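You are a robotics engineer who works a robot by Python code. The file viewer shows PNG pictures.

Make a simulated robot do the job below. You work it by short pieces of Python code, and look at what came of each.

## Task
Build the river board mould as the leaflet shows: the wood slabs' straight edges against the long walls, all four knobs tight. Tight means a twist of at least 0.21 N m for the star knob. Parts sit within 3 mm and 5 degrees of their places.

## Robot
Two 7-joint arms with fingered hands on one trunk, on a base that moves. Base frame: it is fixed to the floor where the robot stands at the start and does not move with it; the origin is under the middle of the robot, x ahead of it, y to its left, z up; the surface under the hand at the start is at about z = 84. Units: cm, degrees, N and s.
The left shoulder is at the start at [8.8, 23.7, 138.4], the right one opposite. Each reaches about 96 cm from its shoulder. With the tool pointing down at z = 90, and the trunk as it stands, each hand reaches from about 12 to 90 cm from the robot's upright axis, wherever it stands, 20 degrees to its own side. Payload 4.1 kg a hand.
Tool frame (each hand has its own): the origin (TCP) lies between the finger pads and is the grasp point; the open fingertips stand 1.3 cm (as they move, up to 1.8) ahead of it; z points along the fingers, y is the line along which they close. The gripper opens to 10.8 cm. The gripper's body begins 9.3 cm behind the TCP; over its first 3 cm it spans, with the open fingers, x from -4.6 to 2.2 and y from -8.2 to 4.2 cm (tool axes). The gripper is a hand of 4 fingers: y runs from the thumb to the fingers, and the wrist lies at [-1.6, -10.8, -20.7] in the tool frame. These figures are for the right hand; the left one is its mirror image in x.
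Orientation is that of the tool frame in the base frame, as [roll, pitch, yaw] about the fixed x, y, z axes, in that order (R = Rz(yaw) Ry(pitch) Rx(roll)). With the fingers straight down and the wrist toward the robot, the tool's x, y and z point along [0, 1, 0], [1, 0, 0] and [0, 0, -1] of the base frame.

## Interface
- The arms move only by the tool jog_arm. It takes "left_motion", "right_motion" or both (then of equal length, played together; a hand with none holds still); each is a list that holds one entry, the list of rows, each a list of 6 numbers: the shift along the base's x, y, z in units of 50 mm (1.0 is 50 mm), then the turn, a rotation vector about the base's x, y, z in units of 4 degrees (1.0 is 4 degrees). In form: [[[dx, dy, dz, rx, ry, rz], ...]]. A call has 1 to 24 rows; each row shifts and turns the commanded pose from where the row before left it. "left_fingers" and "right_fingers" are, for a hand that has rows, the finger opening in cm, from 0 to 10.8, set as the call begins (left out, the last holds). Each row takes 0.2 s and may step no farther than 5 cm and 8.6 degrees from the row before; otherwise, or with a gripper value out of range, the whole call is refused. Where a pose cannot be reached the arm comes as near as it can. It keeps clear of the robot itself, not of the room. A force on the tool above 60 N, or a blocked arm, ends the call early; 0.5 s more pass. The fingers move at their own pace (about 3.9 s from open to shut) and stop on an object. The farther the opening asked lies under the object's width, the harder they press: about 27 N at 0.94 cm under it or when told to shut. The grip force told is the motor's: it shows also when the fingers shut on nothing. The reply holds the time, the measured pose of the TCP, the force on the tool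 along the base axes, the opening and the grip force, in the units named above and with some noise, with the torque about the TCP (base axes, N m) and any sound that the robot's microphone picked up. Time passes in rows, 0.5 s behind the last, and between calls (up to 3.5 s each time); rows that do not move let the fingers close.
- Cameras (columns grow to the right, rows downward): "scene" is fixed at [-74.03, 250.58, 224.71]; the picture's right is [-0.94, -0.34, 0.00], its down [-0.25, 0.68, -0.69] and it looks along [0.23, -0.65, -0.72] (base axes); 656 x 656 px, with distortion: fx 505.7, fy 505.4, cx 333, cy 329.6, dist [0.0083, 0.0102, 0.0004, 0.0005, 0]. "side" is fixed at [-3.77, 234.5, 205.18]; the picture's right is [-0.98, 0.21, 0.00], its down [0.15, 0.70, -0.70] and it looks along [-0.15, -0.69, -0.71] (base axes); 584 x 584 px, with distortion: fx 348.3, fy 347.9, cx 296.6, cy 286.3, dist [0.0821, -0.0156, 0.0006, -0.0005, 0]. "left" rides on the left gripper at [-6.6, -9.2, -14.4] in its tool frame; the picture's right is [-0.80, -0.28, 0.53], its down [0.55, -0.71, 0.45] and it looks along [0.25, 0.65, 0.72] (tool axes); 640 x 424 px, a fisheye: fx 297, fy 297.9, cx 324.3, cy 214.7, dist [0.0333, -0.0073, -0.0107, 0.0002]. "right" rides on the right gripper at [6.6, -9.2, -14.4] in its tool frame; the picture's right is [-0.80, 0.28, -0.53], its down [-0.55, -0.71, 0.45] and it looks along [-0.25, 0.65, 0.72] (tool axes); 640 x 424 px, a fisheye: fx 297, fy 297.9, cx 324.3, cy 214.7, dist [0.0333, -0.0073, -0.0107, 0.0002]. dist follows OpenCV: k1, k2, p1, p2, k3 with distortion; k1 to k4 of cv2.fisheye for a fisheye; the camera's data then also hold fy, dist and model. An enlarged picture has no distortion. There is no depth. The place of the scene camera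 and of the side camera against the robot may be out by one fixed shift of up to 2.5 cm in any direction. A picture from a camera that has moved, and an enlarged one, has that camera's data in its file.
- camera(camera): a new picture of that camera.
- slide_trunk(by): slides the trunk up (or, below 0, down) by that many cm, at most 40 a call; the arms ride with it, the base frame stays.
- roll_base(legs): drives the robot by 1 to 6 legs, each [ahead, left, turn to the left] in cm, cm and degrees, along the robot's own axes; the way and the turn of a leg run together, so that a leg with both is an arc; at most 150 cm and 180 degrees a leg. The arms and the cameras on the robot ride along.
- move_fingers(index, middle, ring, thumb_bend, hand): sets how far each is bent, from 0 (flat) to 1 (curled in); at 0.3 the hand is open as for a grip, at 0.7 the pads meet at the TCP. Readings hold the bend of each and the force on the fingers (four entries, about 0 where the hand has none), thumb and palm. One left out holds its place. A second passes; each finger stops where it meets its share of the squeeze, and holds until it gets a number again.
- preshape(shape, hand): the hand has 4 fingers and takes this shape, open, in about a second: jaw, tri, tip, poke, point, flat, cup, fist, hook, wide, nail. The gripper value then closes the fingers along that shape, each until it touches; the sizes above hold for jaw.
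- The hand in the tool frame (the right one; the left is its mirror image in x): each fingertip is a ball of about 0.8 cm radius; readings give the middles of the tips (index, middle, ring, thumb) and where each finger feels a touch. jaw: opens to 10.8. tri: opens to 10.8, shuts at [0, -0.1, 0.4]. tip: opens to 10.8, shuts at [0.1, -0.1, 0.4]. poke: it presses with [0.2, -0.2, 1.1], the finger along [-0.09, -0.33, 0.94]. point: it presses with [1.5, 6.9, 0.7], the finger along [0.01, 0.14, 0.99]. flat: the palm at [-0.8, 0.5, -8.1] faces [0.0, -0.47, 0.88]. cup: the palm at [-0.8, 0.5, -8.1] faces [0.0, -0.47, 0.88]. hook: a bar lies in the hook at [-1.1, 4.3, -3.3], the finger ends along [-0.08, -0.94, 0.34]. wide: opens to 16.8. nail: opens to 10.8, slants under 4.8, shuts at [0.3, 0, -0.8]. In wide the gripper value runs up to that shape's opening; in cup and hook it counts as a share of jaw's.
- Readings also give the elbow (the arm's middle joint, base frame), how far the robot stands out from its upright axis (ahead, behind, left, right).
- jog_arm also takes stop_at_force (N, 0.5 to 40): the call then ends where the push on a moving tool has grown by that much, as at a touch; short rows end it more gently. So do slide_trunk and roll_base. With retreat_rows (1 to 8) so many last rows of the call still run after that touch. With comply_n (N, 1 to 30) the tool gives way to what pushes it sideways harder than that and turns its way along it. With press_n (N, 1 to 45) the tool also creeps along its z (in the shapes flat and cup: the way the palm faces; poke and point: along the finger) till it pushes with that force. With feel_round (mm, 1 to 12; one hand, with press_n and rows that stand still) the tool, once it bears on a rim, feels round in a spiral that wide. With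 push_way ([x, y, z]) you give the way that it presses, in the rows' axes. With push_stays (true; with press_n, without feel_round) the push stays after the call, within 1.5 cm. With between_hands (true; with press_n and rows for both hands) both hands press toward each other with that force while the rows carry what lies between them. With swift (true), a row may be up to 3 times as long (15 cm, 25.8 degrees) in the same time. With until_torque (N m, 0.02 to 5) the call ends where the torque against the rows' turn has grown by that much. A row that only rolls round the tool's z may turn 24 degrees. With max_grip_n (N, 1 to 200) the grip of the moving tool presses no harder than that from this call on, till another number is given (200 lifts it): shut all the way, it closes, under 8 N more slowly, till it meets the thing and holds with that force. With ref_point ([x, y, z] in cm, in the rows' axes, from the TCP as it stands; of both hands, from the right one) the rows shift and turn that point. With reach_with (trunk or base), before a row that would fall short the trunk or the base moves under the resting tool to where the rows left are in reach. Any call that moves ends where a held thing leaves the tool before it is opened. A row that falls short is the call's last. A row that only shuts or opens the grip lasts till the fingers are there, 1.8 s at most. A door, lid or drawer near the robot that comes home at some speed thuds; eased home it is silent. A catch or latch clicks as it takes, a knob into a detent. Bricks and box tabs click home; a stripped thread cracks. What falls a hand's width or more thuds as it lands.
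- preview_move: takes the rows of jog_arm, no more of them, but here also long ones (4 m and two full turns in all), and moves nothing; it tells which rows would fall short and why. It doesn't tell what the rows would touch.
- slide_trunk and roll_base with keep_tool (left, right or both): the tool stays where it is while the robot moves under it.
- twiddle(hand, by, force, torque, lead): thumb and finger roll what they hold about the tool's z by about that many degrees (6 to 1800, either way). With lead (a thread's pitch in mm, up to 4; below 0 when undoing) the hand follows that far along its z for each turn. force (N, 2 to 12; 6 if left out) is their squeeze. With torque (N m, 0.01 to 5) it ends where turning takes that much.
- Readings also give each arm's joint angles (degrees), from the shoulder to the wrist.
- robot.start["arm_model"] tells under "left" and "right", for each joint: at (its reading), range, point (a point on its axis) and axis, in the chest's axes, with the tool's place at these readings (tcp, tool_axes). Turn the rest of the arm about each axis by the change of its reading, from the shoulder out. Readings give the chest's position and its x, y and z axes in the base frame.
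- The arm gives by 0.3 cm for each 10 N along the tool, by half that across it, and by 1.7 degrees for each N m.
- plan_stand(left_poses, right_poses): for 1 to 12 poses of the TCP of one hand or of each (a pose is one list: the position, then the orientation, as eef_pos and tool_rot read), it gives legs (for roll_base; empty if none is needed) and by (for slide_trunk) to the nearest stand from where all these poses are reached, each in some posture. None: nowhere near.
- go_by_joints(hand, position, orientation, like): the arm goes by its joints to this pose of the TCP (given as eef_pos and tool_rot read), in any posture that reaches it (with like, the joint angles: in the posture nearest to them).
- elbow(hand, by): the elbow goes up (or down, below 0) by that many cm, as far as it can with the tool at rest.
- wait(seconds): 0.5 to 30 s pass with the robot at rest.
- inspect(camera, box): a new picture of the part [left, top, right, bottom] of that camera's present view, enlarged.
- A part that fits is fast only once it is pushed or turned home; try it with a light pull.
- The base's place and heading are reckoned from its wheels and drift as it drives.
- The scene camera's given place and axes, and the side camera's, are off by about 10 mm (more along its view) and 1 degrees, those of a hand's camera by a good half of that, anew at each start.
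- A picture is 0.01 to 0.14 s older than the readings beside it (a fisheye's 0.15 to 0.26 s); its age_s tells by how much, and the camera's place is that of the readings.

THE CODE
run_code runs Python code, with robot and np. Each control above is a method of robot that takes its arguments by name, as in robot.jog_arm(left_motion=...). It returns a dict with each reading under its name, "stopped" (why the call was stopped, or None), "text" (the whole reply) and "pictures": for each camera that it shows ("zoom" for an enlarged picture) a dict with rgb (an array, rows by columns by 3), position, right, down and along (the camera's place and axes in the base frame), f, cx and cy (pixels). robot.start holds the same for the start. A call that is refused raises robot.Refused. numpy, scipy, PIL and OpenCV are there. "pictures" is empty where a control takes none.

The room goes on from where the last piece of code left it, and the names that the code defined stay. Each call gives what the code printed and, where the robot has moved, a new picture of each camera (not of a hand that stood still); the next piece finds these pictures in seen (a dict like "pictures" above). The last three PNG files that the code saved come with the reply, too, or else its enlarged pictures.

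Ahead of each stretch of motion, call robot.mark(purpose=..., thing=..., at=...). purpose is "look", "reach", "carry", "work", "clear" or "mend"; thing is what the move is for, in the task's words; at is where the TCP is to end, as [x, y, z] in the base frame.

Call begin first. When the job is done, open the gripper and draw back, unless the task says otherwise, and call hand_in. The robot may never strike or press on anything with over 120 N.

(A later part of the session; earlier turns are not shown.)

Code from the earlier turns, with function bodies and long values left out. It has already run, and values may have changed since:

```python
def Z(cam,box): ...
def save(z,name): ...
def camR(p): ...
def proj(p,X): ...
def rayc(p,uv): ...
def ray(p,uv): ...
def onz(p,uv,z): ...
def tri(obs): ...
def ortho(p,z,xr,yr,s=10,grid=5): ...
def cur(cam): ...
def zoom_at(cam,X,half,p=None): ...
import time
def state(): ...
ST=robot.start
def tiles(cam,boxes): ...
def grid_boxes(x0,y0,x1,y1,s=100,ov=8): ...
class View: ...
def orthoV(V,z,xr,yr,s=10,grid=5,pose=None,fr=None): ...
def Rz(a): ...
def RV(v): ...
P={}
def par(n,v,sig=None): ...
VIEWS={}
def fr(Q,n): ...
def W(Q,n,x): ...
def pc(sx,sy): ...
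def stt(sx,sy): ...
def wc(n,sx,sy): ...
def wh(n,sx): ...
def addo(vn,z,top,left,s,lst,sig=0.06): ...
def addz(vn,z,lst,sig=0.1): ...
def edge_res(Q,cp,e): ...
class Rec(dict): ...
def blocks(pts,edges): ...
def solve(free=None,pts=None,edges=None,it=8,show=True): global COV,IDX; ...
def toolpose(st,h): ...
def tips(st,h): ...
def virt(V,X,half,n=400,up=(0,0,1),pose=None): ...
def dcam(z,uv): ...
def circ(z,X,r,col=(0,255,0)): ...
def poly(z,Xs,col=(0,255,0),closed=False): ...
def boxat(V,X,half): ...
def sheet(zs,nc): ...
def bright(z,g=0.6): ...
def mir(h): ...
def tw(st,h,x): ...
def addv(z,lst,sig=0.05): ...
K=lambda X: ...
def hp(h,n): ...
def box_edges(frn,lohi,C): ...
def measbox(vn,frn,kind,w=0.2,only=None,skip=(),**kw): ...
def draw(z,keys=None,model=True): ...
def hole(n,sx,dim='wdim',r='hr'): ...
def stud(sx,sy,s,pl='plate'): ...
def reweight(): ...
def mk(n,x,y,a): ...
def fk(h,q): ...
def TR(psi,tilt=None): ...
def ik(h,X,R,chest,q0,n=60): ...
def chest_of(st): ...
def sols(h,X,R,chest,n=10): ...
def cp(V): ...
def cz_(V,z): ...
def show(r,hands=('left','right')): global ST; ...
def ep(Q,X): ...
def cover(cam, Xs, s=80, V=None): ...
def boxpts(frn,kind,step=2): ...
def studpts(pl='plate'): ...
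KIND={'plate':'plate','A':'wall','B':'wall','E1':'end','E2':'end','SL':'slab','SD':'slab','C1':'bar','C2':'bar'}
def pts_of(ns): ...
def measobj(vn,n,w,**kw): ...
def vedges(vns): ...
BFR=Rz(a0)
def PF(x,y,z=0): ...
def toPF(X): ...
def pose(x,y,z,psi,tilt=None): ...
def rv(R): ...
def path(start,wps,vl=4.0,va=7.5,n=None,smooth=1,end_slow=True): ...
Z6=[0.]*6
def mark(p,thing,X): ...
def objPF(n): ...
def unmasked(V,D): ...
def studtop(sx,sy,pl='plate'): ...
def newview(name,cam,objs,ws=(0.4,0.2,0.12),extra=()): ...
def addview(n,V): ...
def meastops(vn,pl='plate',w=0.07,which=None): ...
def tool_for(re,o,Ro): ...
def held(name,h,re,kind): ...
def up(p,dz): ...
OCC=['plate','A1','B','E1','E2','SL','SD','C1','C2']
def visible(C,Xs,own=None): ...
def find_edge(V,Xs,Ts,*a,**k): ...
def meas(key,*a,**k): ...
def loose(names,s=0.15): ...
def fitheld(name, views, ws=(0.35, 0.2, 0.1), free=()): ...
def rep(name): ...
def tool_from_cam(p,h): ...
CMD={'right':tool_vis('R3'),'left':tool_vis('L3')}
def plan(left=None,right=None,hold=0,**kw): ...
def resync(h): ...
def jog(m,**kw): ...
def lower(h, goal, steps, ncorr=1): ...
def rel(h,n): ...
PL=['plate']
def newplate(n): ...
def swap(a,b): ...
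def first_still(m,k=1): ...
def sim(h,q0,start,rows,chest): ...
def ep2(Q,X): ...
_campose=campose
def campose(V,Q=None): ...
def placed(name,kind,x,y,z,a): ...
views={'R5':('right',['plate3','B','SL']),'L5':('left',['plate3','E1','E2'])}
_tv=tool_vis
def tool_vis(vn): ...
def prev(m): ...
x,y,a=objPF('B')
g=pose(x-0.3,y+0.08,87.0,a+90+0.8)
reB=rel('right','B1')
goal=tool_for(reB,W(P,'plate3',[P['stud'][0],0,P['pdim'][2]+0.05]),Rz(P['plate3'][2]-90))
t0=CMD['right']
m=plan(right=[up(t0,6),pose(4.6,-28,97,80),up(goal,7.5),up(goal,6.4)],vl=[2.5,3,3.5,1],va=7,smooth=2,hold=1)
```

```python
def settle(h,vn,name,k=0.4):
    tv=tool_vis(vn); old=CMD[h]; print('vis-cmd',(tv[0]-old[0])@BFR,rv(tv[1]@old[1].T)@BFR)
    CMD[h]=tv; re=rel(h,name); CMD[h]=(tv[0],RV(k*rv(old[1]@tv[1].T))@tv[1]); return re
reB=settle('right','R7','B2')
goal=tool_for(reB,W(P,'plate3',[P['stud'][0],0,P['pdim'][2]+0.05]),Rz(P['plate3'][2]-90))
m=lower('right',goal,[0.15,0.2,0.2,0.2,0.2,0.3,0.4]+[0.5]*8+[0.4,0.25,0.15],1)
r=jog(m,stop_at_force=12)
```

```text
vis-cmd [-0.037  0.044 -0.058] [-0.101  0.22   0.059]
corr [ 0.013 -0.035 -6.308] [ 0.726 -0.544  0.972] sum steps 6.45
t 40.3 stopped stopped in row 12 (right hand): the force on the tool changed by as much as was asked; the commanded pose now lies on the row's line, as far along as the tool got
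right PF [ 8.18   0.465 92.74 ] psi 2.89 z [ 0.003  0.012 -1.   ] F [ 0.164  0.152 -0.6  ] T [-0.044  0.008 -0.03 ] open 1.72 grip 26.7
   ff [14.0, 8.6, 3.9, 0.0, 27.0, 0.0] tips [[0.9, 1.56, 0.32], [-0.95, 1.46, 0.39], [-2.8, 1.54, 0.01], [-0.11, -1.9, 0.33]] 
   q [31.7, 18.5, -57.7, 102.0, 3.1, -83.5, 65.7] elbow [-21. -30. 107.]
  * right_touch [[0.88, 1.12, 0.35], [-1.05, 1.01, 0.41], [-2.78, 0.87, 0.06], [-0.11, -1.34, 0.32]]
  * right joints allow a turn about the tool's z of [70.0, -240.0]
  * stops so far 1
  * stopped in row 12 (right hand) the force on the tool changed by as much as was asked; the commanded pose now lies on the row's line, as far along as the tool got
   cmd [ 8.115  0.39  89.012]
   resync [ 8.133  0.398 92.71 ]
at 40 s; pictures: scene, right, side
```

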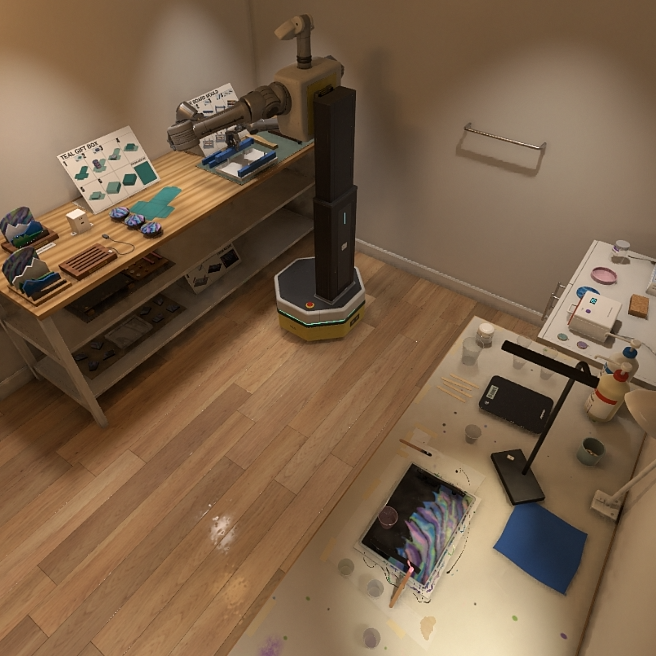

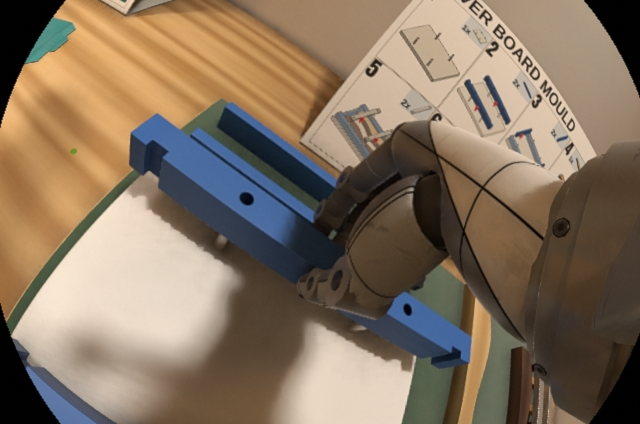

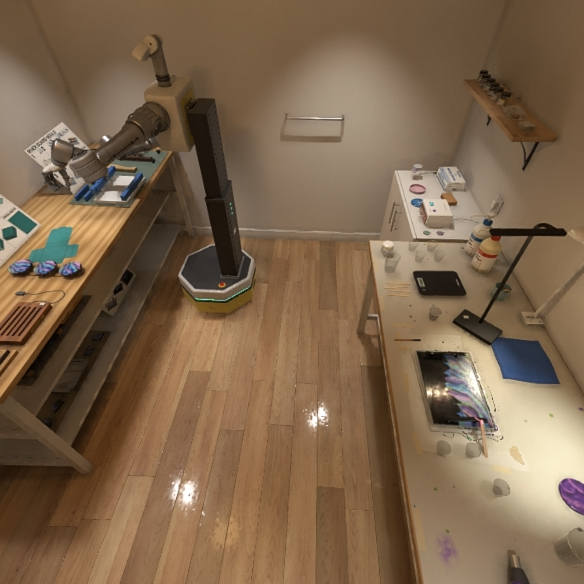

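```python
held('B3','right',reB,'wall'); swap('B2','B3')
fitheld('B3',{'R8':('right',['plate3','WN','E2']),'L8':('left',['plate3','E1','E2']),'S8':('scene',['plate3'])},ws=(0.25,0.15,0.1))
rep('B3')
for sx in (1,-1): print('hole bottom',toPF(W(P,'B3',[sx*P['wdim'][3],0,0])),'stud',toPF(studtop(1,-sx,'plate3')(P)[0]))
print(toPF(tool_vis('R8')[0]))
out=[]
for vn in ('R8','L8'):
    for sy in (1,-1):
        a,b,rr=stud(1,sy,1,'plate3')(P); z=bright(virt(VIEWS[vn],a+[0,0,1.5],2.5,400)); poly(z,[a,b]); out.append(z)
save(sheet(out,4),'a.png')
```

```text
B3 [  69.033   12.816   90.67    -0.222    0.001 -106.072] +- [0.009 0.009 0.009 0.155 0.042 0.037]
v_R8 [-0.022 -0.156  0.004  0.123  0.02  -0.033] +- [0.016 0.014 0.008 0.03  0.038 0.029]
v_L8 [-0.121  0.058  0.103 -0.025 -0.041  0.049] +- [0.029 0.031 0.033 0.037 0.043 0.035]
B3 PF [ 8.046  0.038 90.67 ] rpy [ -0.222   0.001 -90.04 ]
hole bottom [ 8.042 -6.455 90.67 ] stud [ 7.98  -6.493 92.544]
hole bottom [ 8.051  6.53  90.67 ] stud [ 7.998  6.495 92.544]
[ 8.22   0.421 92.799]
at 40 s; pictures: a.png
```

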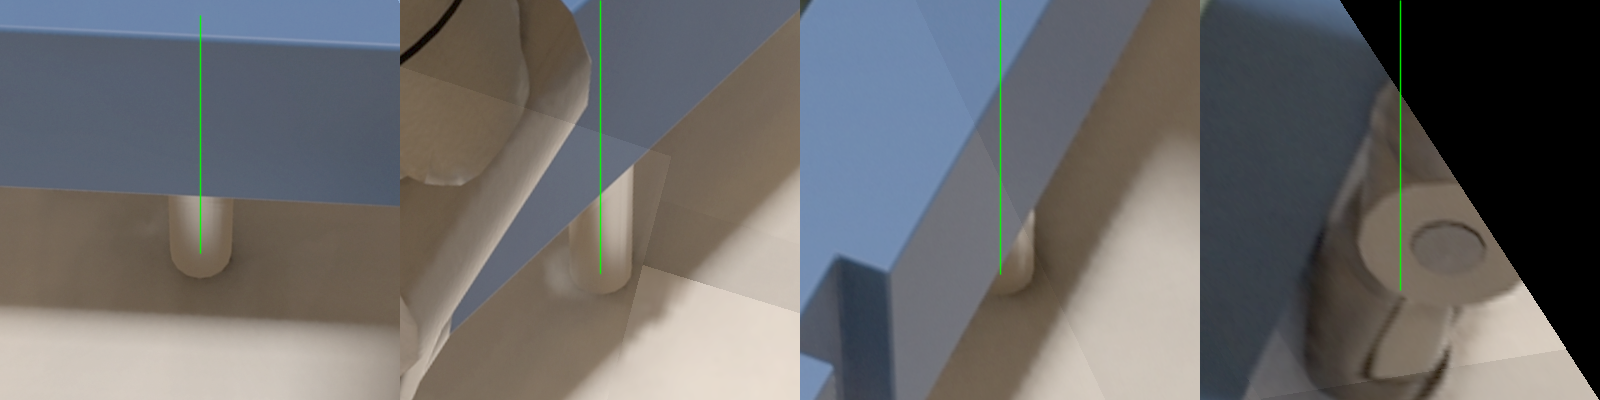

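```python
CMD['right']=tool_vis('R8'); reB=rel('right','B3')
goal=tool_for(reB,W(P,'plate3',[P['stud'][0]-0.02,0,P['pdim'][2]+0.05]),Rz(P['plate3'][2]-90))
m=lower('right',goal,[0.0,0.15,0.3]+[0.5]*6+[0.25,0.12],1)
r=jog(m,stop_at_force=12)
```

```text
corr [-0.085 -0.037 -3.691] [-0.001 -0.222 -0.041] sum steps 3.82
t 41.9 stopped stopped in row 6 (right hand): the force on the tool changed by as much as was asked; the commanded pose now lies on the row's line, as far along as the tool got
right PF [ 7.963  0.424 92.26 ] psi 2.58 z [ 0.012  0.013 -1.   ] F [ 1.648  0.059 -2.2  ] T [ 0.012 -0.007 -0.08 ] open 1.75 grip 26.6
   ff [14.4, 8.4, 3.7, 0.1, 26.0, 0.0] tips [[0.91, 1.62, 0.4], [-0.91, 1.54, 0.39], [-2.74, 1.49, -0.05], [-0.16, -1.81, 0.14]] 
   q [31.0, 18.4, -57.7, 101.7, 2.1, -82.9, 65.8] elbow [-22. -30. 107.]
  * right_touch [[0.99, 1.04, 0.42], [-0.93, 1.11, 0.42], [-2.75, 1.04, 0.0], [-0.09, -1.32, 0.26]]
  * right joints allow a turn about the tool's z of [70.0, -240.0]
  * stops so far 1
  * stopped in row 6 (right hand) the force on the tool changed by as much as was asked; the commanded pose now lies on the row's line, as far along as the tool got
   cmd [ 8.135  0.384 88.979]
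   resync [ 8.095  0.361 92.329]
at 42 s; pictures: scene, right, side
```

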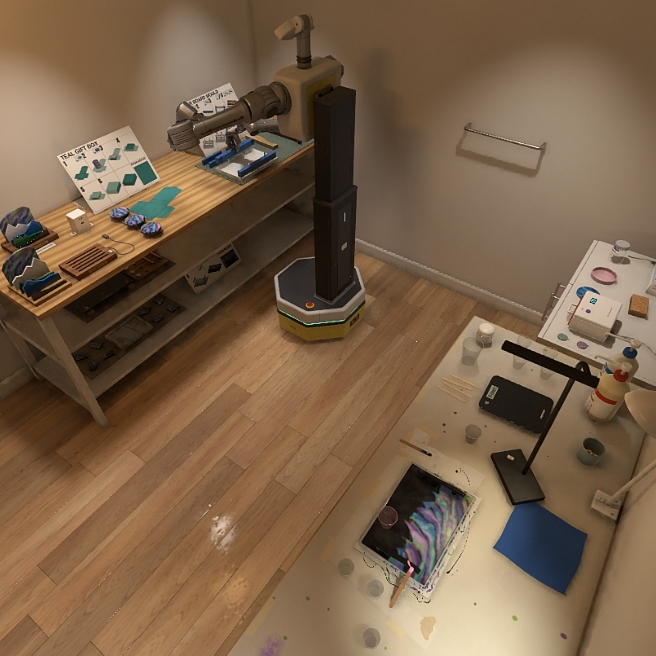

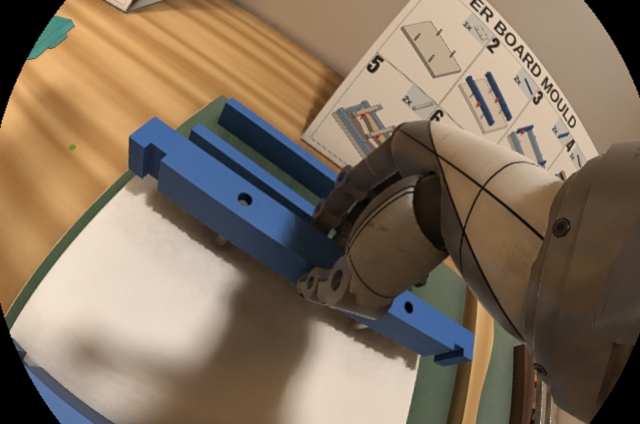

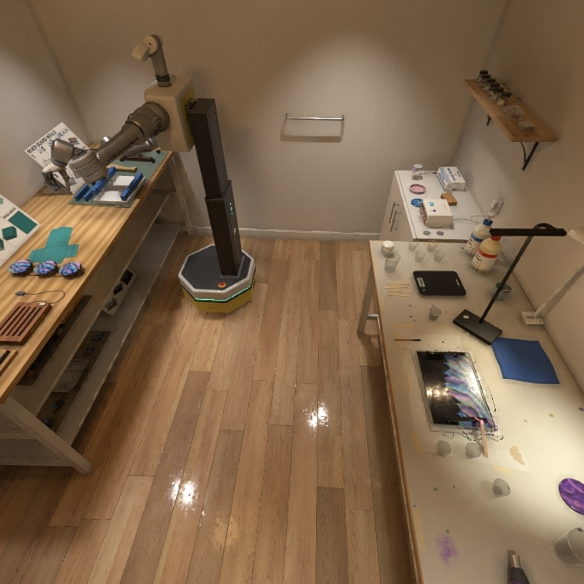

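```python
held('B4','right',reB,'wall'); swap('B3','B4')
fitheld('B4',{'R9':('right',['plate3','WN','E2']),'L9':('left',['plate3','E1','E2']),'S9':('scene',['plate3'])},ws=(0.45,0.3,0.15,0.1))
rep('B4')
for sx in (1,-1): print('hole bottom',toPF(W(P,'B4',[sx*P['wdim'][3],0,0])),'stud',toPF(studtop(1,-sx,'plate3')(P)[0]))
print(toPF(tool_vis('R9')[0]))
save(sheet([draw(virt(VIEWS['R9'],PF(5,2,90),20,700,up=(1,0,0))),draw(virt(VIEWS['S9'],PF(4,0,90),16,700))],2),'a.png')
```

```text
B4 [  68.977   12.781   90.124   -0.15    -0.913 -105.825] +- [0.009 0.009 0.009 0.156 0.045 0.036]
v_R9 [-0.173  0.066  0.072 -0.115 -0.118  0.07 ] +- [0.016 0.013 0.007 0.028 0.037 0.028]
v_L9 [-0.099 -0.009  0.037 -0.117 -0.098  0.079] +- [0.03  0.031 0.034 0.038 0.043 0.035]
B4 PF [ 8.001 -0.011 90.124] rpy [ -0.15   -0.913 -89.793]
hole bottom [ 8.024 -6.503 90.227] stud [ 7.98  -6.493 92.544]
hole bottom [ 7.978  6.481 90.02 ] stud [ 7.998  6.495 92.544]
[ 8.134  0.363 92.237]
at 42 s; pictures: a.png
```

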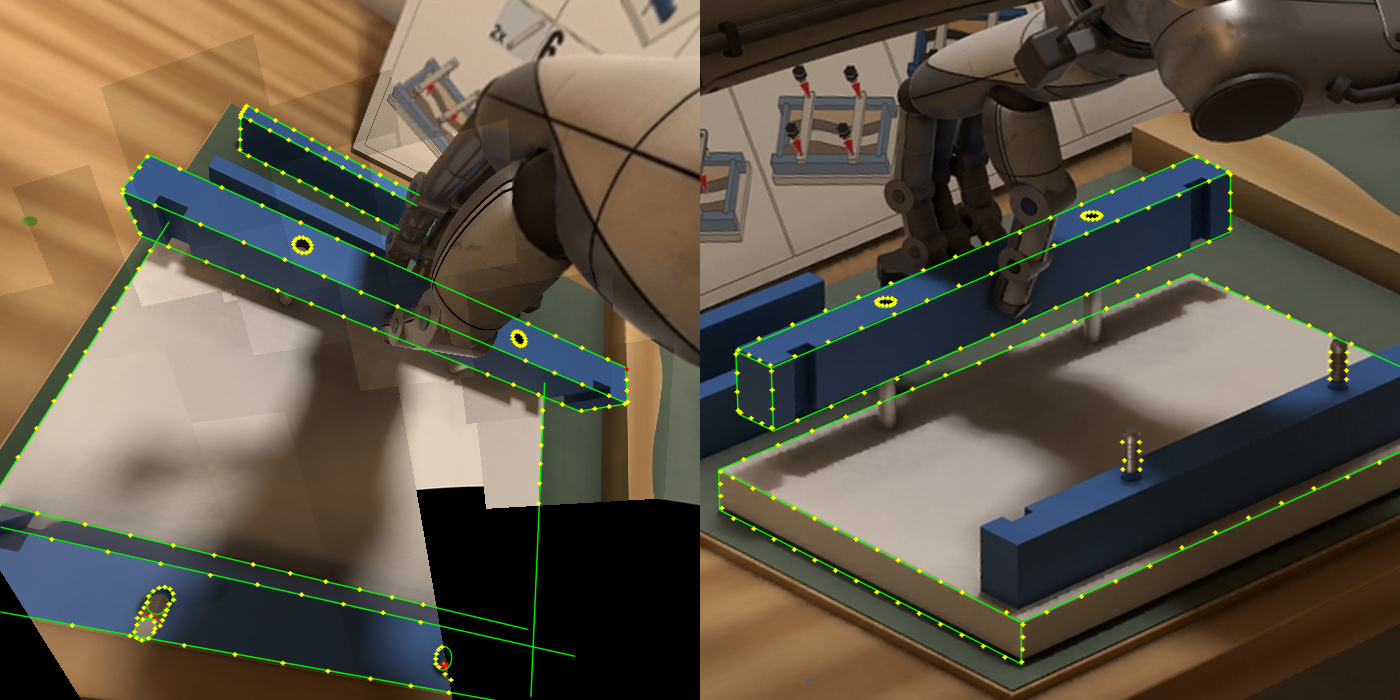

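```python
CMD['right']=tool_vis('R9'); reB=rel('right','B4')
goal=tool_for(reB,W(P,'plate3',[P['stud'][0]+0.03,-0.01,P['pdim'][2]+0.05]),Rz(P['plate3'][2]-90))
m=lower('right',goal,[0.1,0.3]+[0.5]*5+[0.25,0.12],1)
r=jog(m,stop_at_force=12)
```

```text
corr [ 0.014 -0.032 -3.14 ] [ 0.913 -0.149 -0.287] sum steps 3.27
t 44.2 stopped None
right PF [ 7.997  0.34  89.17 ] psi 2.57 z [ 0.011  0.027 -1.   ] F [ 1.384  1.336 -1.2  ] T [ 0.011  0.034 -0.07 ] open 1.74 grip 27.1
   ff [15.4, 8.5, 3.9, 0.1, 26.2, 0.1] tips [[0.91, 1.62, 0.4], [-1.02, 1.57, 0.43], [-2.74, 1.49, -0.05], [-0.04, -1.81, 0.17]] 
   q [29.1, 17.9, -58.5, 97.7, 0.1, -77.8, 66.7] elbow [-23. -29. 106.]
  * right_touch [[1.01, 1.18, 0.39], [-1.01, 1.08, 0.34], [-2.71, 1.06, 0.01], [-0.08, -1.37, 0.24]]
  * right joints allow a turn about the tool's z of [80.0, -240.0]
  * stops so far 1
   cmd [ 8.148  0.331 88.967]
at 44 s; pictures: scene, right, side
```

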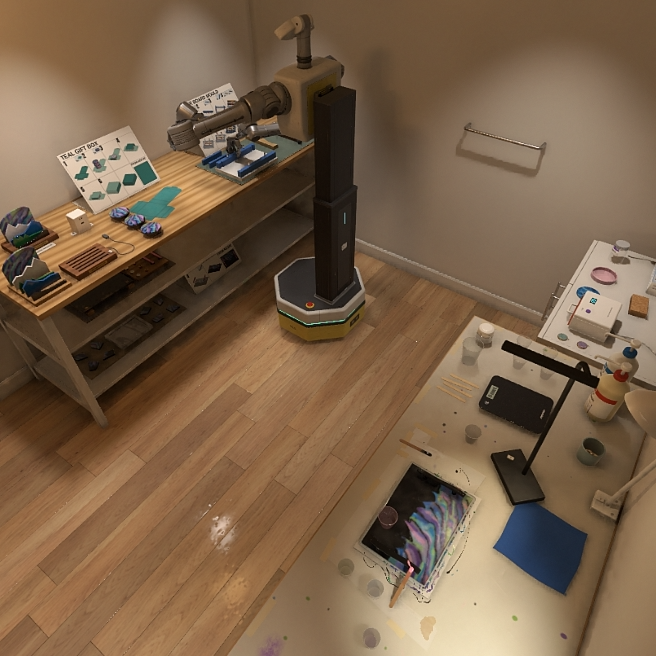

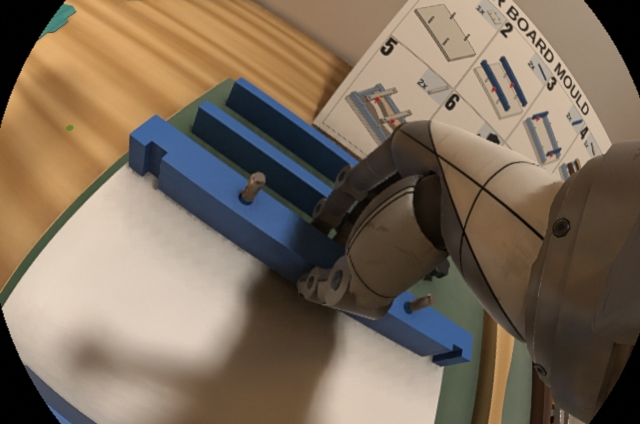

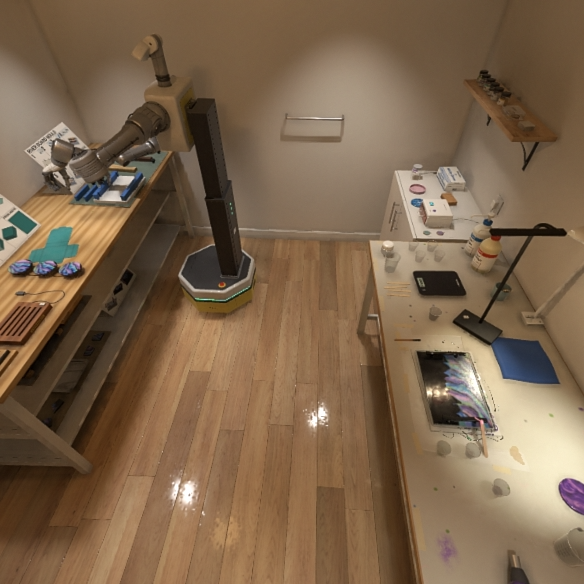

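```python
t,R=tool_vis('R9'); c=t+R@[0,-2,-4]
zr=bright(virt(VIEWS['R9'],c,7,600)); zs=bright(virt(VIEWS['S9'],c,7,600)); zl=bright(virt(VIEWS['L9'],c,7,600))
for z in (zr,zs,zl):
    for y in range(-8,7,2):
        for zz in range(-10,1,2): circ(z,t+R@[0,y,zz],0.06,(0,255,0) if y else (255,0,0))
save(sheet([zr,zs,zl],3),'a.png')
```

```text
at 44 s; pictures: a.png
```

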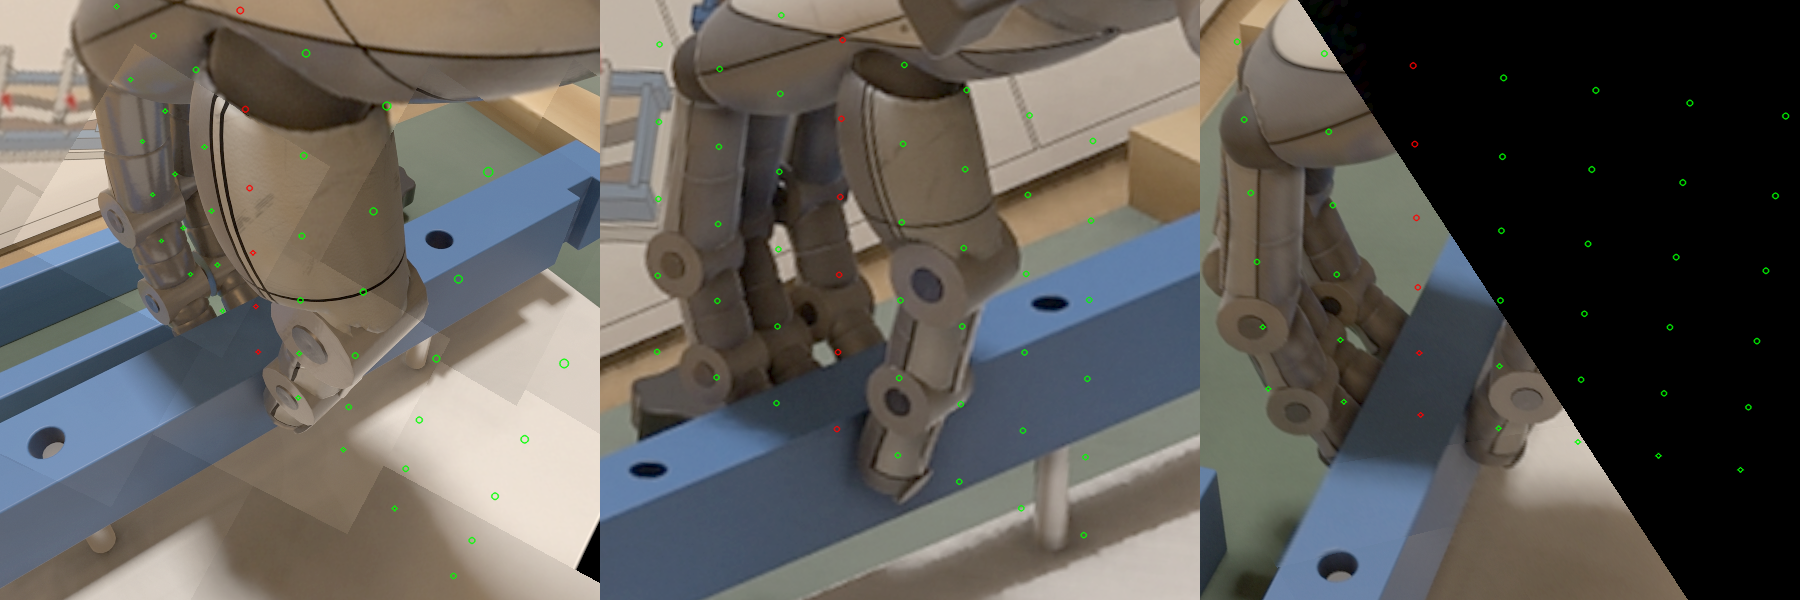

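```python
t0=CMD['right']
mark('clear','long wall',up(t0,7)[0])
r=jog(first_still(plan(right=[up(t0,7)],vl=2.5,smooth=0)),right_fingers=4.0)
x,y,a=objPF('E2'); print(x,y,a); gE=pose(x+0.08,y-0.3,87.15,a-90-1)
m=plan(right=[pose(12,-30,98,87)],left=[pose(x-1,y+3,96,-1),up(gE,4)],vl=4,smooth=2)
if r['stopped'] is None and prev(m):
    mark('reach','end wall',gE[0]); r=jog(m,right_fingers=6.2,left_fingers=2.8)
```

```text
t 46.5 stopped None
right PF [ 7.809  0.379 96.36 ] psi 2.57 z [ 0.013  0.025 -1.   ] F [ 0.384  0.111 -0.2  ] T [ 0.003 -0.01  -0.01 ] open 4.06 grip 0.0
   ff [0.1, 0.0, 0.1, 0.0, 0.0, 0.0] tips [[0.79, 2.85, 0.39], [-1.01, 2.77, 0.4], [-2.68, 2.81, 0.03], [-0.25, -2.86, 0.33]] 
   q [32.6, 19.1, -55.7, 107.0, 4.4, -87.9, 65.0] elbow [-21. -30. 108.]
  * right joints allow a turn about the tool's z of [50.0, -250.0]
  * stops so far 1
   cmd [ 8.148  0.331 95.967]
   resync [ 7.847  0.275 96.358]
20.463612342766655 6.969904027778843 89.89365668149361
left rows 14 q [ 50.  24. -70.  79.  20. -65.  74.] elbow end [-12.  34. 116.] min y 34.2 min z 116 err 0.0
right rows 14 q [ 46.  58. -50.  84. 106. -66. -66.] elbow end [-19. -50. 126.] min y -50.6 min z 108 err 0.0
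every row is in reach
t 50.4 stopped None
left PF [20.441  6.423 91.04 ] psi -1.01 z [ 0.002 -0.002 -1.   ] F [ 0.22  -0.041  0.1  ] T [ 0.025 -0.014 -0.02 ] open 2.77 grip 0.0
   ff [0.1, 0.1, 0.1, 0.0, 0.0, 0.1] tips [[-0.98, 2.2, 0.46], [1.0, 2.15, 0.4], [2.67, 2.14, 0.01], [0.1, -2.25, 0.3]] 
   q [49.5, 24.7, -69.2, 81.4, 19.2, -65.5, 74.3] elbow [-13.  35. 116.]
right PF [ 12.26  -29.847  97.78 ] psi 86.99 z [-0.005  0.002 -1.   ] F [ 0.109  0.344 -1.3  ] T [-0.003  0.01   0.   ] open 6.09 grip 0.1
   ff [0.0, 0.0, 0.0, 0.0, 0.1, 0.0] tips [[0.92, 3.91, 0.36], [-1.03, 3.74, 0.42], [-2.69, 3.98, 0.0], [-0.4, -3.87, 0.34]] 
   q [45.6, 58.5, -49.7, 85.6, 105.6, -66.0, -64.5] elbow [-19. -50. 126.]
  * left joints allow a turn about the tool's z of [60.0, -90.0]
  * right joints allow a turn about the tool's z of [160.0, -130.0]
  * stops so far 1
   cmd [20.544  6.67  91.15 ]
   cmd [ 12. -30.  98.]
at 50 s; pictures: scene, right, left, side
```

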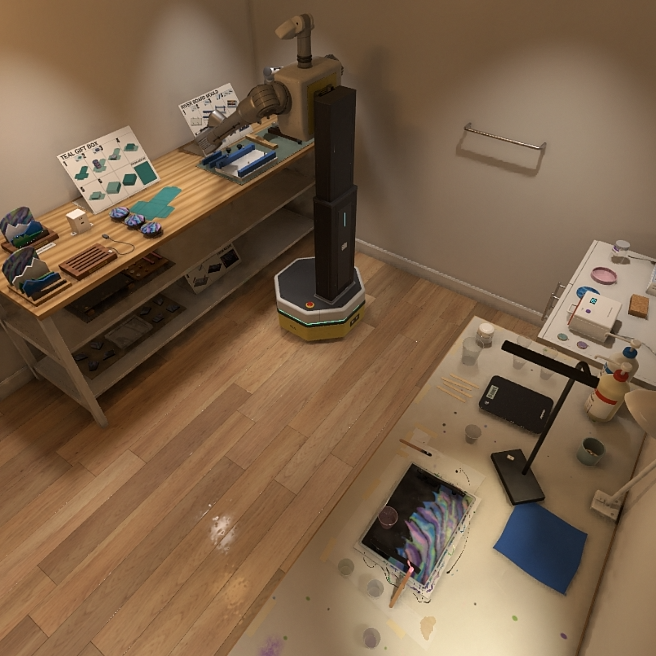

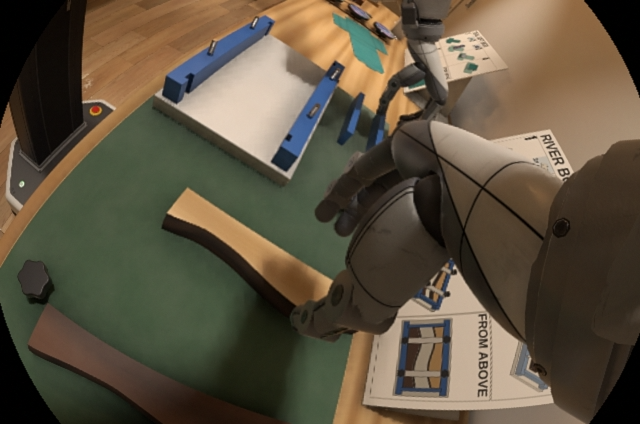

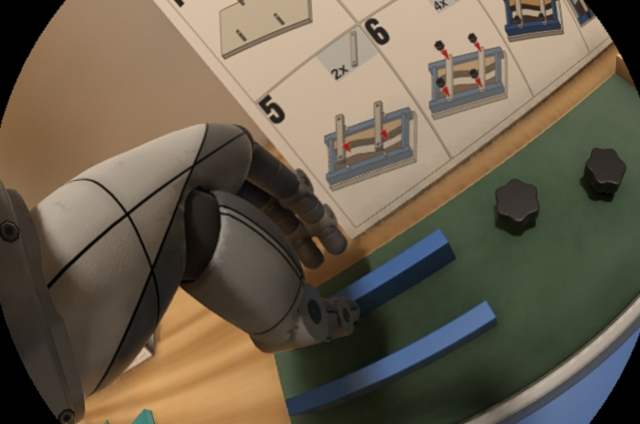

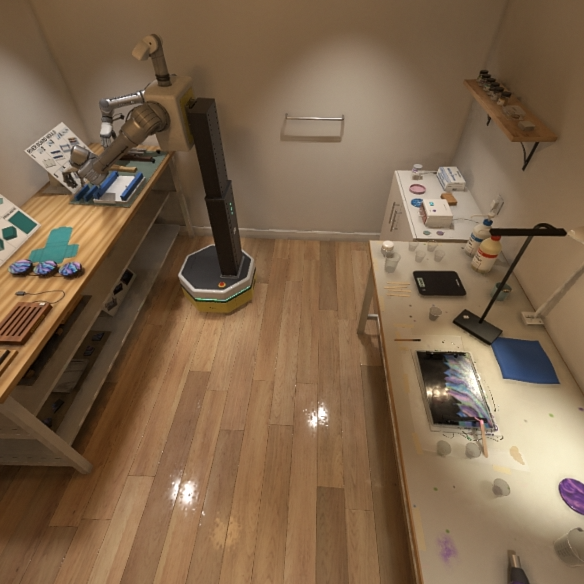

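```python
par('gr',[12.5,0.65,0.6])
def gside(n): return 1 if n[0]=='A' or n.startswith('WN') else -1
def groove_edges(n):
    s=gside(n); E=[]
    for sx in (1,-1):
        def pt(Q,a,d,z,sx=sx): return [sx*(Q['gr'][0]+a*Q['gr'][1]),s*(Q['wdim'][1]-d*Q['gr'][2]),z*Q['wdim'][2]]
        E.append((('g',sx,'o'),lambda Q,pt=pt:W(Q,n,[pt(Q,1,0,1),pt(Q,1,1,1)])))
        E.append((('g',sx,'i'),lambda Q,pt=pt:W(Q,n,[pt(Q,-1,0,1),pt(Q,-1,1,1)])))
        E.append((('g',sx,'b'),lambda Q,pt=pt:W(Q,n,[pt(Q,-1,1,1),pt(Q,1,1,1)])))
    return E
def measgr(vn,n,w=0.12):
    for k,f in groove_edges(n): meas((n,)+k,vn,f,w=w,rng=(0.25,0.75),n=3)
occ=list(OCC); OCC[:]=[]
for vn,n in (('L0','A'),('R0','A'),('R0','B'),('R1','B'),('R2','A'),('R3','A1'),('L3','A1'),('R5','B'),('R6','B1'),('R7','B2')): measgr(vn,n)
OCC[:]=occ
solve(['gr'],[],show=['gr'])
placed('WF','wall',8,0,0.05,-90); swap('B4','WF')
addview('L10',cover('left',pts_of(['E1','E2'])+[PF(x+a,y+b,z) for x,y in((19,-5.6),(17,-12.3)) for a in(-2,2) for b in(-2,2) for z in (85,88)],s=100))
addview('R10',cover('right',pts_of(['plate3','WN','WF','SL','SD']),s=100))
fitheld('WF',{'R10':('right',['plate3','WN','SL','SD']),'L10':('left',['E1','E2']),'S10':('scene',['plate3','WN'])},ws=(0.3,0.15,0.1))
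for n in ('WN','WF'): measgr('R10',n)
solve(show=['cam_left','cam_right','zmat','plate3','pdim','stud','wdim','edim','ep2','gr','v_L10','v_R10'])
for n in ('plate3','WN','WF','E1','E2'): rep(n)
print(toPF(tool_vis('L10')[0]),toPF(tool_vis('R10')[0]))
save(sheet([draw(virt(VIEWS['R10'],PF(0,-5,88),14,700,up=(0,0,1))),draw(virt(VIEWS['L10'],PF(18,0,87),14,700,up=(1,0,0)))],2),'a.png')
out=[]
for vn,n,sx in (('R7','B2',-1),('R3','A1',-1),('R10','WN',1)):
    out.append(draw(bright(virt(VIEWS[vn],W(P,n,[sx*12.5,gside(n)*0.9,2.5]),2.5,450))))
save(sheet(out,3),'b.png')
```

```text
gr [12.484  0.648  0.599] +- [0.003 0.003 0.004]
WF [  68.94    12.78    87.058    0.17    -0.014 -106.122] +- [0.009 0.012 0.007 0.17  0.037 0.027]
v_R10 [-0.115  0.017  0.173  0.015 -0.028 -0.011] +- [0.017 0.014 0.01  0.017 0.028 0.018]
v_L10 [ 0.035  0.017 -0.106 -0.048 -0.033 -0.056] +- [0.023 0.021 0.017 0.057 0.059 0.05 ]
cam_left [-0.56   0.086  0.961  0.224 -0.199 -0.476] +- [0.037 0.032 0.044 0.035 0.034 0.035]
cam_right [ 0.399  0.605 -0.906 -0.05  -0.217  0.246] +- [0.03  0.03  0.039 0.032 0.029 0.033]
zmat [84.854] +- [0.045]
pdim [ 9.956 14.966  2.06 ] +- [0.008 0.011 0.01 ]
stud [7.987 6.492 5.62  0.388] +- [0.005 0.005 0.008 0.002]
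wdim [14.461  1.194  3.159  6.492] +- [0.01  0.001 0.006 0.005]
edim [7.302 0.587 3.128] +- [0.005 0.001 0.01 ]
ep2 [-0.015  0.017  0.048  0.036  0.008  0.034] +- [0.028 0.027 0.019 0.021 0.022 0.029]
plate3 [ 61.278  15.003 -16.069] +- [0.03  0.027 0.047]
gr [12.483  0.647  0.597] +- [0.009 0.003 0.004]
v_L10 [ 0.059 -0.008 -0.103 -0.011  0.001 -0.058] +- [0.034 0.032 0.032 0.059 0.061 0.052]
v_R10 [-0.099  0.035  0.136  0.015 -0.032 -0.003] +- [0.03  0.029 0.025 0.029 0.035 0.029]
plate3 PF [-0.012 -0.002 84.854] rpy [ 0.     0.    -0.037]
WN PF [-7.97  -0.012 87.017] rpy [ -0.011  -0.007 -90.029]
WF PF [ 7.948 -0.013 87.034] rpy [  0.227  -0.014 -90.046]
E1 PF [14.96   6.983 84.854] rpy [ 0.     0.    89.916]
E2 PF [20.455  6.978 84.854] rpy [ 0.     0.    89.913]
[20.413  6.495 91.24 ] [ 12.181 -29.865  97.73 ]
at 50 s; pictures: a.png, b.png
```

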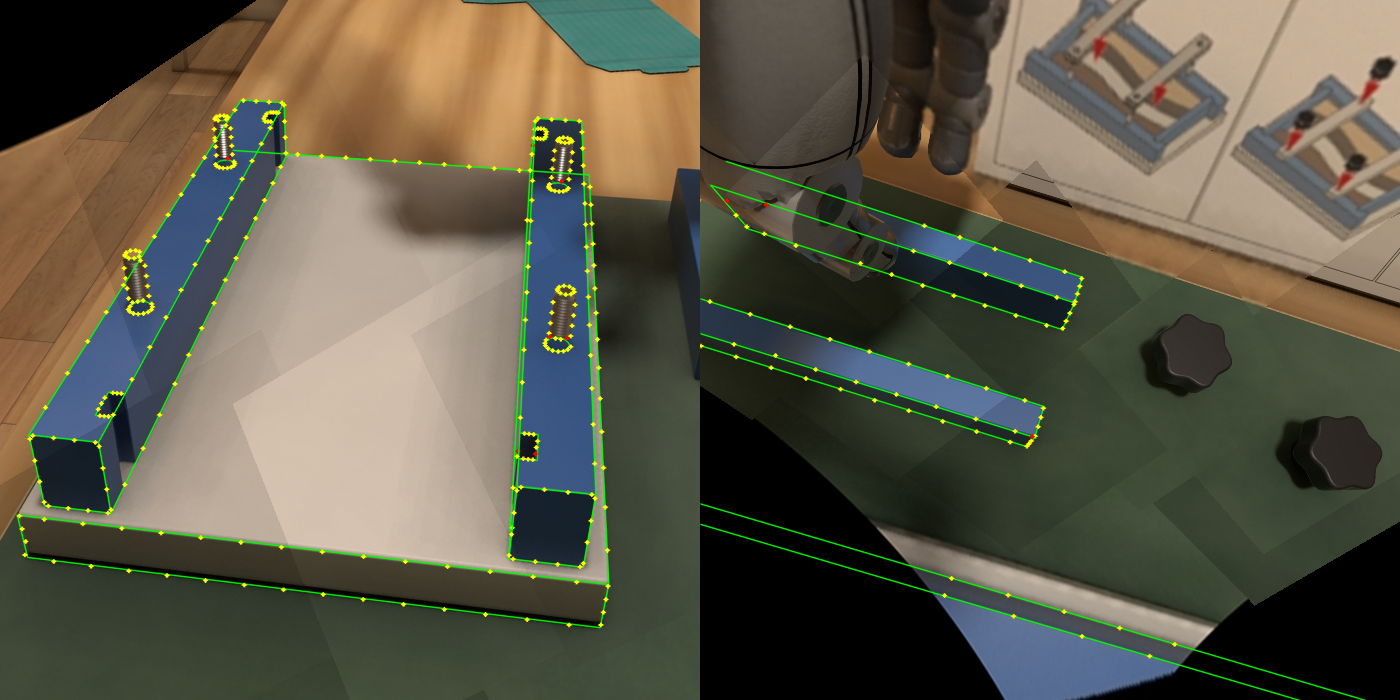

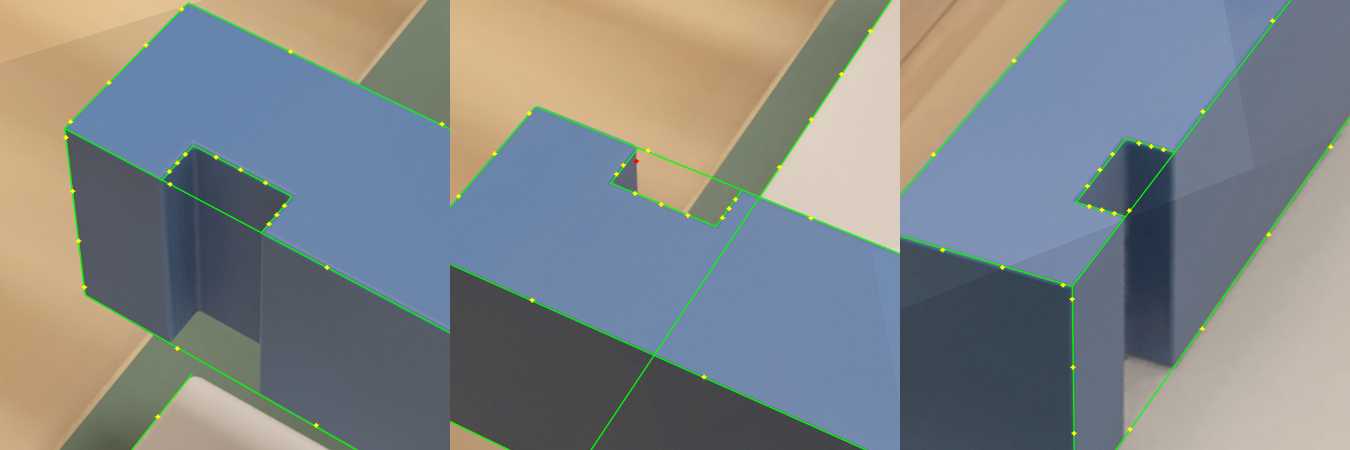

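```python
CMD['left']=tool_vis('L10'); CMD['right']=tool_vis('R10')
x,y,a=objPF('E2'); gE=pose(x+0.08,y-0.3,87.15,a-90-1)
mark('reach','end wall',gE[0]); r=jog(plan(left=[gE],vl=1.5))
if r['stopped'] is None and np.linalg.norm(r['left_contact_force'])<3:
    r=jog({'left_motion':[[Z6]]},left_fingers=0)
    held('E2a','left',rel('left','E2'),'end'); swap('E2','E2a')
    fitheld('E2a',{'L11':('left',['E1']),'R11':('right',['WF','E1'])}); rep('E2a'); print(toPF(tool_vis('L11')[0]))
    save(sheet([draw(virt(VIEWS['L11'],PF(19,6,87),11,700,up=(1,0,0))),draw(virt(VIEWS['R11'],PF(17,6,88),9,700))],2),'a.png')
```

```text
t 51.6 stopped None
left PF [20.511  6.87  86.97 ] psi -1.13 z [ 0.002 -0.002 -1.   ] F [-0.687  0.218  0.1  ] T [-0.008 -0.044  0.01 ] open 2.77 grip 0.0
   ff [0.1, 0.0, 0.1, 0.0, 0.0, 0.1] tips [[-0.98, 2.2, 0.46], [1.0, 2.15, 0.4], [2.67, 2.14, 0.01], [0.1, -2.25, 0.3]] 
   q [47.9, 22.9, -71.3, 75.4, 17.1, -60.1, 75.4] elbow [-13.  34. 114.]
  * left joints allow a turn about the tool's z of [50.0, -80.0]
  * stops so far 1
   cmd [20.535  6.678 87.15 ]
t 53.3 stopped None
left PF [20.518  6.882 87.   ] psi -1.03 z [ 0.002 -0.    -1.   ] F [-0.604 -0.07   0.5  ] T [0.014 0.025 0.   ] open 0.62 grip 27.1
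   ff [14.2, 6.4, 4.0, 0.1, 24.5, 0.0] tips [[-1.08, 1.01, 0.4], [0.91, 1.03, 0.36], [2.68, 0.79, 0.09], [-0.01, -1.24, 0.24]] 
   q [48.0, 22.9, -71.4, 75.4, 17.1, -60.1, 75.4] elbow [-13.  34. 114.]
  * left_mean force [0.01, 0.01, 0.04]
  * left_touch [[-1.09, 0.5, 0.41], [0.86, 0.53, 0.32], [2.68, 0.44, 0.15], [-0.01, -0.7, 0.27]]
  * right_mean force [-0.24, 0.14, -0.17]
  * left joints allow a turn about the tool's z of [50.0, -80.0]
  * stops so far 1
   cmd [20.535  6.678 87.15 ]
E2a [82.631 16.013 84.913  1.738  0.485 73.237] +- [0.03  0.015 0.053 0.307 0.469 0.27 ]
v_L11 [-0.022  0.133 -0.188 -0.03  -0.001  0.018] +- [0.023 0.018 0.019 0.061 0.064 0.055]
v_R11 [-0.01  -0.035  0.145  0.019 -0.048 -0.008] +- [0.026 0.023 0.037 0.032 0.04  0.038]
E2a PF [20.232  6.866 84.913] rpy [ 1.738  0.485 89.268]
[20.459  6.968 87.133]
at 53 s; pictures: scene, left, side, a.png
```

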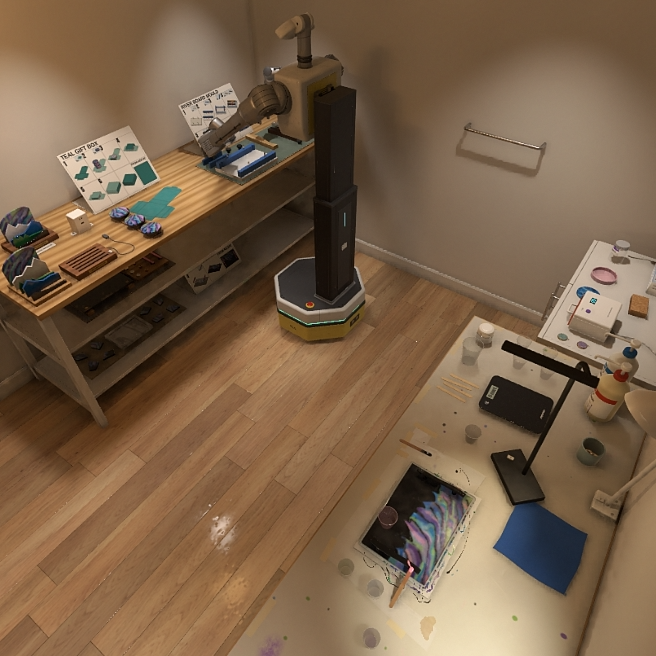

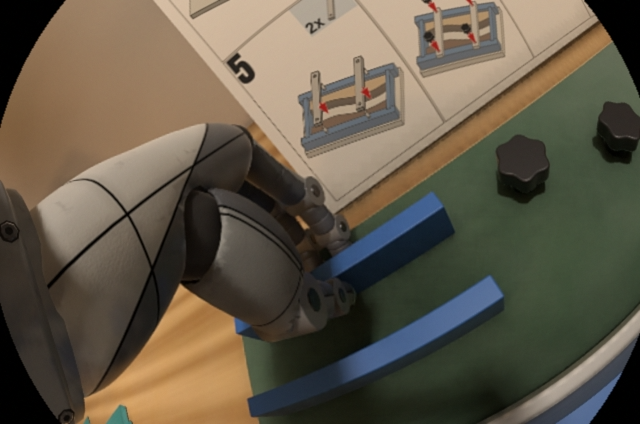

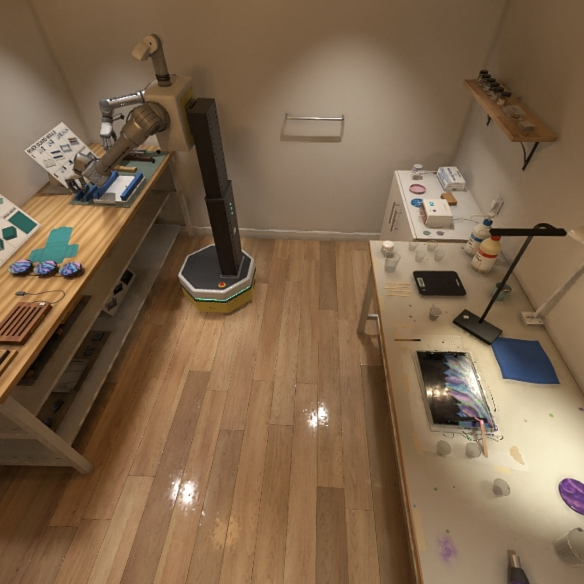

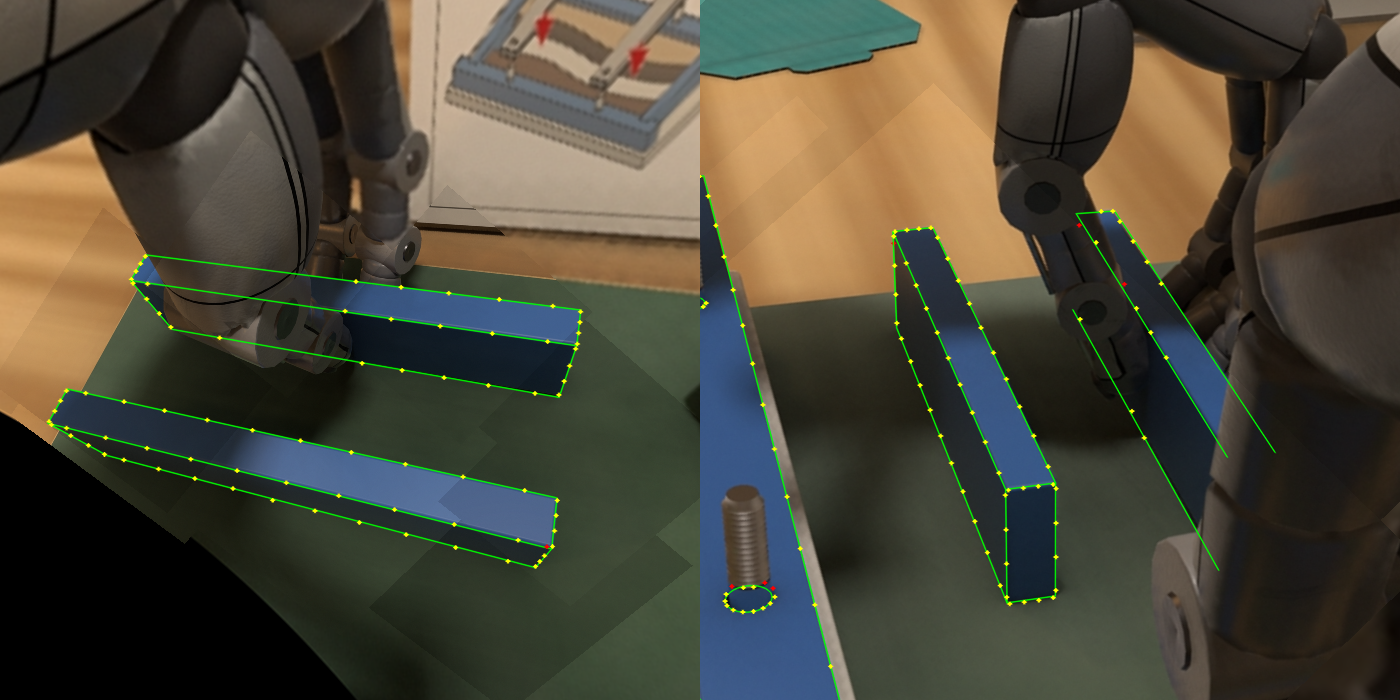

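```python
reE=settle('left','L11','E2a',0.5); CMD['left']=(CMD['left'][0]+BFR@[0,-0.12,0],CMD['left'][1])
def slot(sy):
    a=W(P,WALLS[0],[-sy*P['gr'][0],P['wdim'][1]-P['gr'][2],P['wdim'][2]]); b=W(P,WALLS[1],[-sy*P['gr'][0],-P['wdim'][1]+P['gr'][2],P['wdim'][2]])
    return a,b,(a+b)/2-[0,0,P['wdim'][2]],Rz(np.degrees(np.arctan2(b[1]-a[1],b[0]-a[0])))
WALLS=['WN','WF']
a,b,o,Ro=slot(-1); print(toPF(a),toPF(b))
goal=tool_for(reE,o,Ro); t0=CMD['left']
m=plan(left=[up(t0,6),pose(18.5,5,97.5,-10),up(goal,8.2),up(goal,4.3)],vl=[2.5,3,3.5,1.5],va=7.5,smooth=1,hold=1)
def slotrep(name,sy):
    a,b,o,Ro=slot(sy); rep(name)
    for s,g in ((-1,a),(1,b)): print('end',s,'bottom minus groove',(W(P,name,[s*P['edim'][0],0,0])-g)@BFR)
if prev(m):
    mark('carry','end wall',goal[0]); r=jog(m)
    held('E2b','left',reE,'end'); swap('E2a','E2b')
    fitheld('E2b',{'L12':('left',['WN','WF']),'R12':('right',['WN','WF']),'S12':('scene',['WN','WF'])},ws=(0.45,0.3,0.15,0.1)); slotrep('E2b',-1)
    save(sheet([draw(virt(VIEWS['L12'],PF(0,-12,91),11,750,up=(0,-1,0))),draw(virt(VIEWS['R12'],PF(0,-12,91),11,750))],2),'a.png')
```

```text
vis-cmd [-0.076  0.29  -0.017] [ 0.095 -0.065  0.167]
[ -7.378 -12.495  90.177] [  7.328 -12.495  90.194]
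left rows 20 q [ 67.  23. -91.  98.  63. -34.   4.] elbow end [ -7.  30. 124.] min y 30.5 min z 115 err 0.0
every row is in reach
t 57.8 stopped None
left PF [  0.219 -12.529  93.67 ] psi -90.43 z [ 0.005 -0.024 -1.   ] F [-0.233 -0.275 -0.6  ] T [-0.016 -0.015 -0.01 ] open 0.69 grip 27.2
   ff [17.2, 6.5, 2.0, 0.0, 24.6, 0.1] tips [[-0.47, 1.19, 0.44], [1.03, 0.87, 0.27], [2.8, 0.56, 0.0], [-0.11, -1.11, 0.16]] 
   q [66.6, 23.5, -90.0, 98.9, 62.8, -35.4, 3.7] elbow [ -6.  31. 124.]
  * left_touch [[-0.37, 0.73, 0.39], [0.93, 0.53, 0.28], [2.55, 0.02, 0.03], [-0.02, -0.6, 0.34]]
  * left joints allow a turn about the tool's z of [170.0, -130.0]
  * stops so far 1
   cmd [  0.061 -12.653  93.553]
E2b [ 58.095   3.428  91.661  13.9     1.362 -13.895] +- [0.012 0.02  0.011 0.476 0.138 0.16 ]
v_L12 [ 0.156 -0.009 -0.101 -0.084  0.006 -0.046] +- [0.024 0.02  0.018 0.059 0.06  0.048]
v_R12 [-0.023 -0.012  0.084 -0.01  -0.016 -0.009] +- [0.022 0.023 0.022 0.031 0.032 0.032]
E2b PF [  0.126 -12.006  91.661] rpy [13.9    1.362  2.137]
end -1 bottom minus groove [0.209 0.217 1.658]
end 1 bottom minus groove [0.093 0.761 1.294]
at 58 s; pictures: scene, left, side, a.png
```

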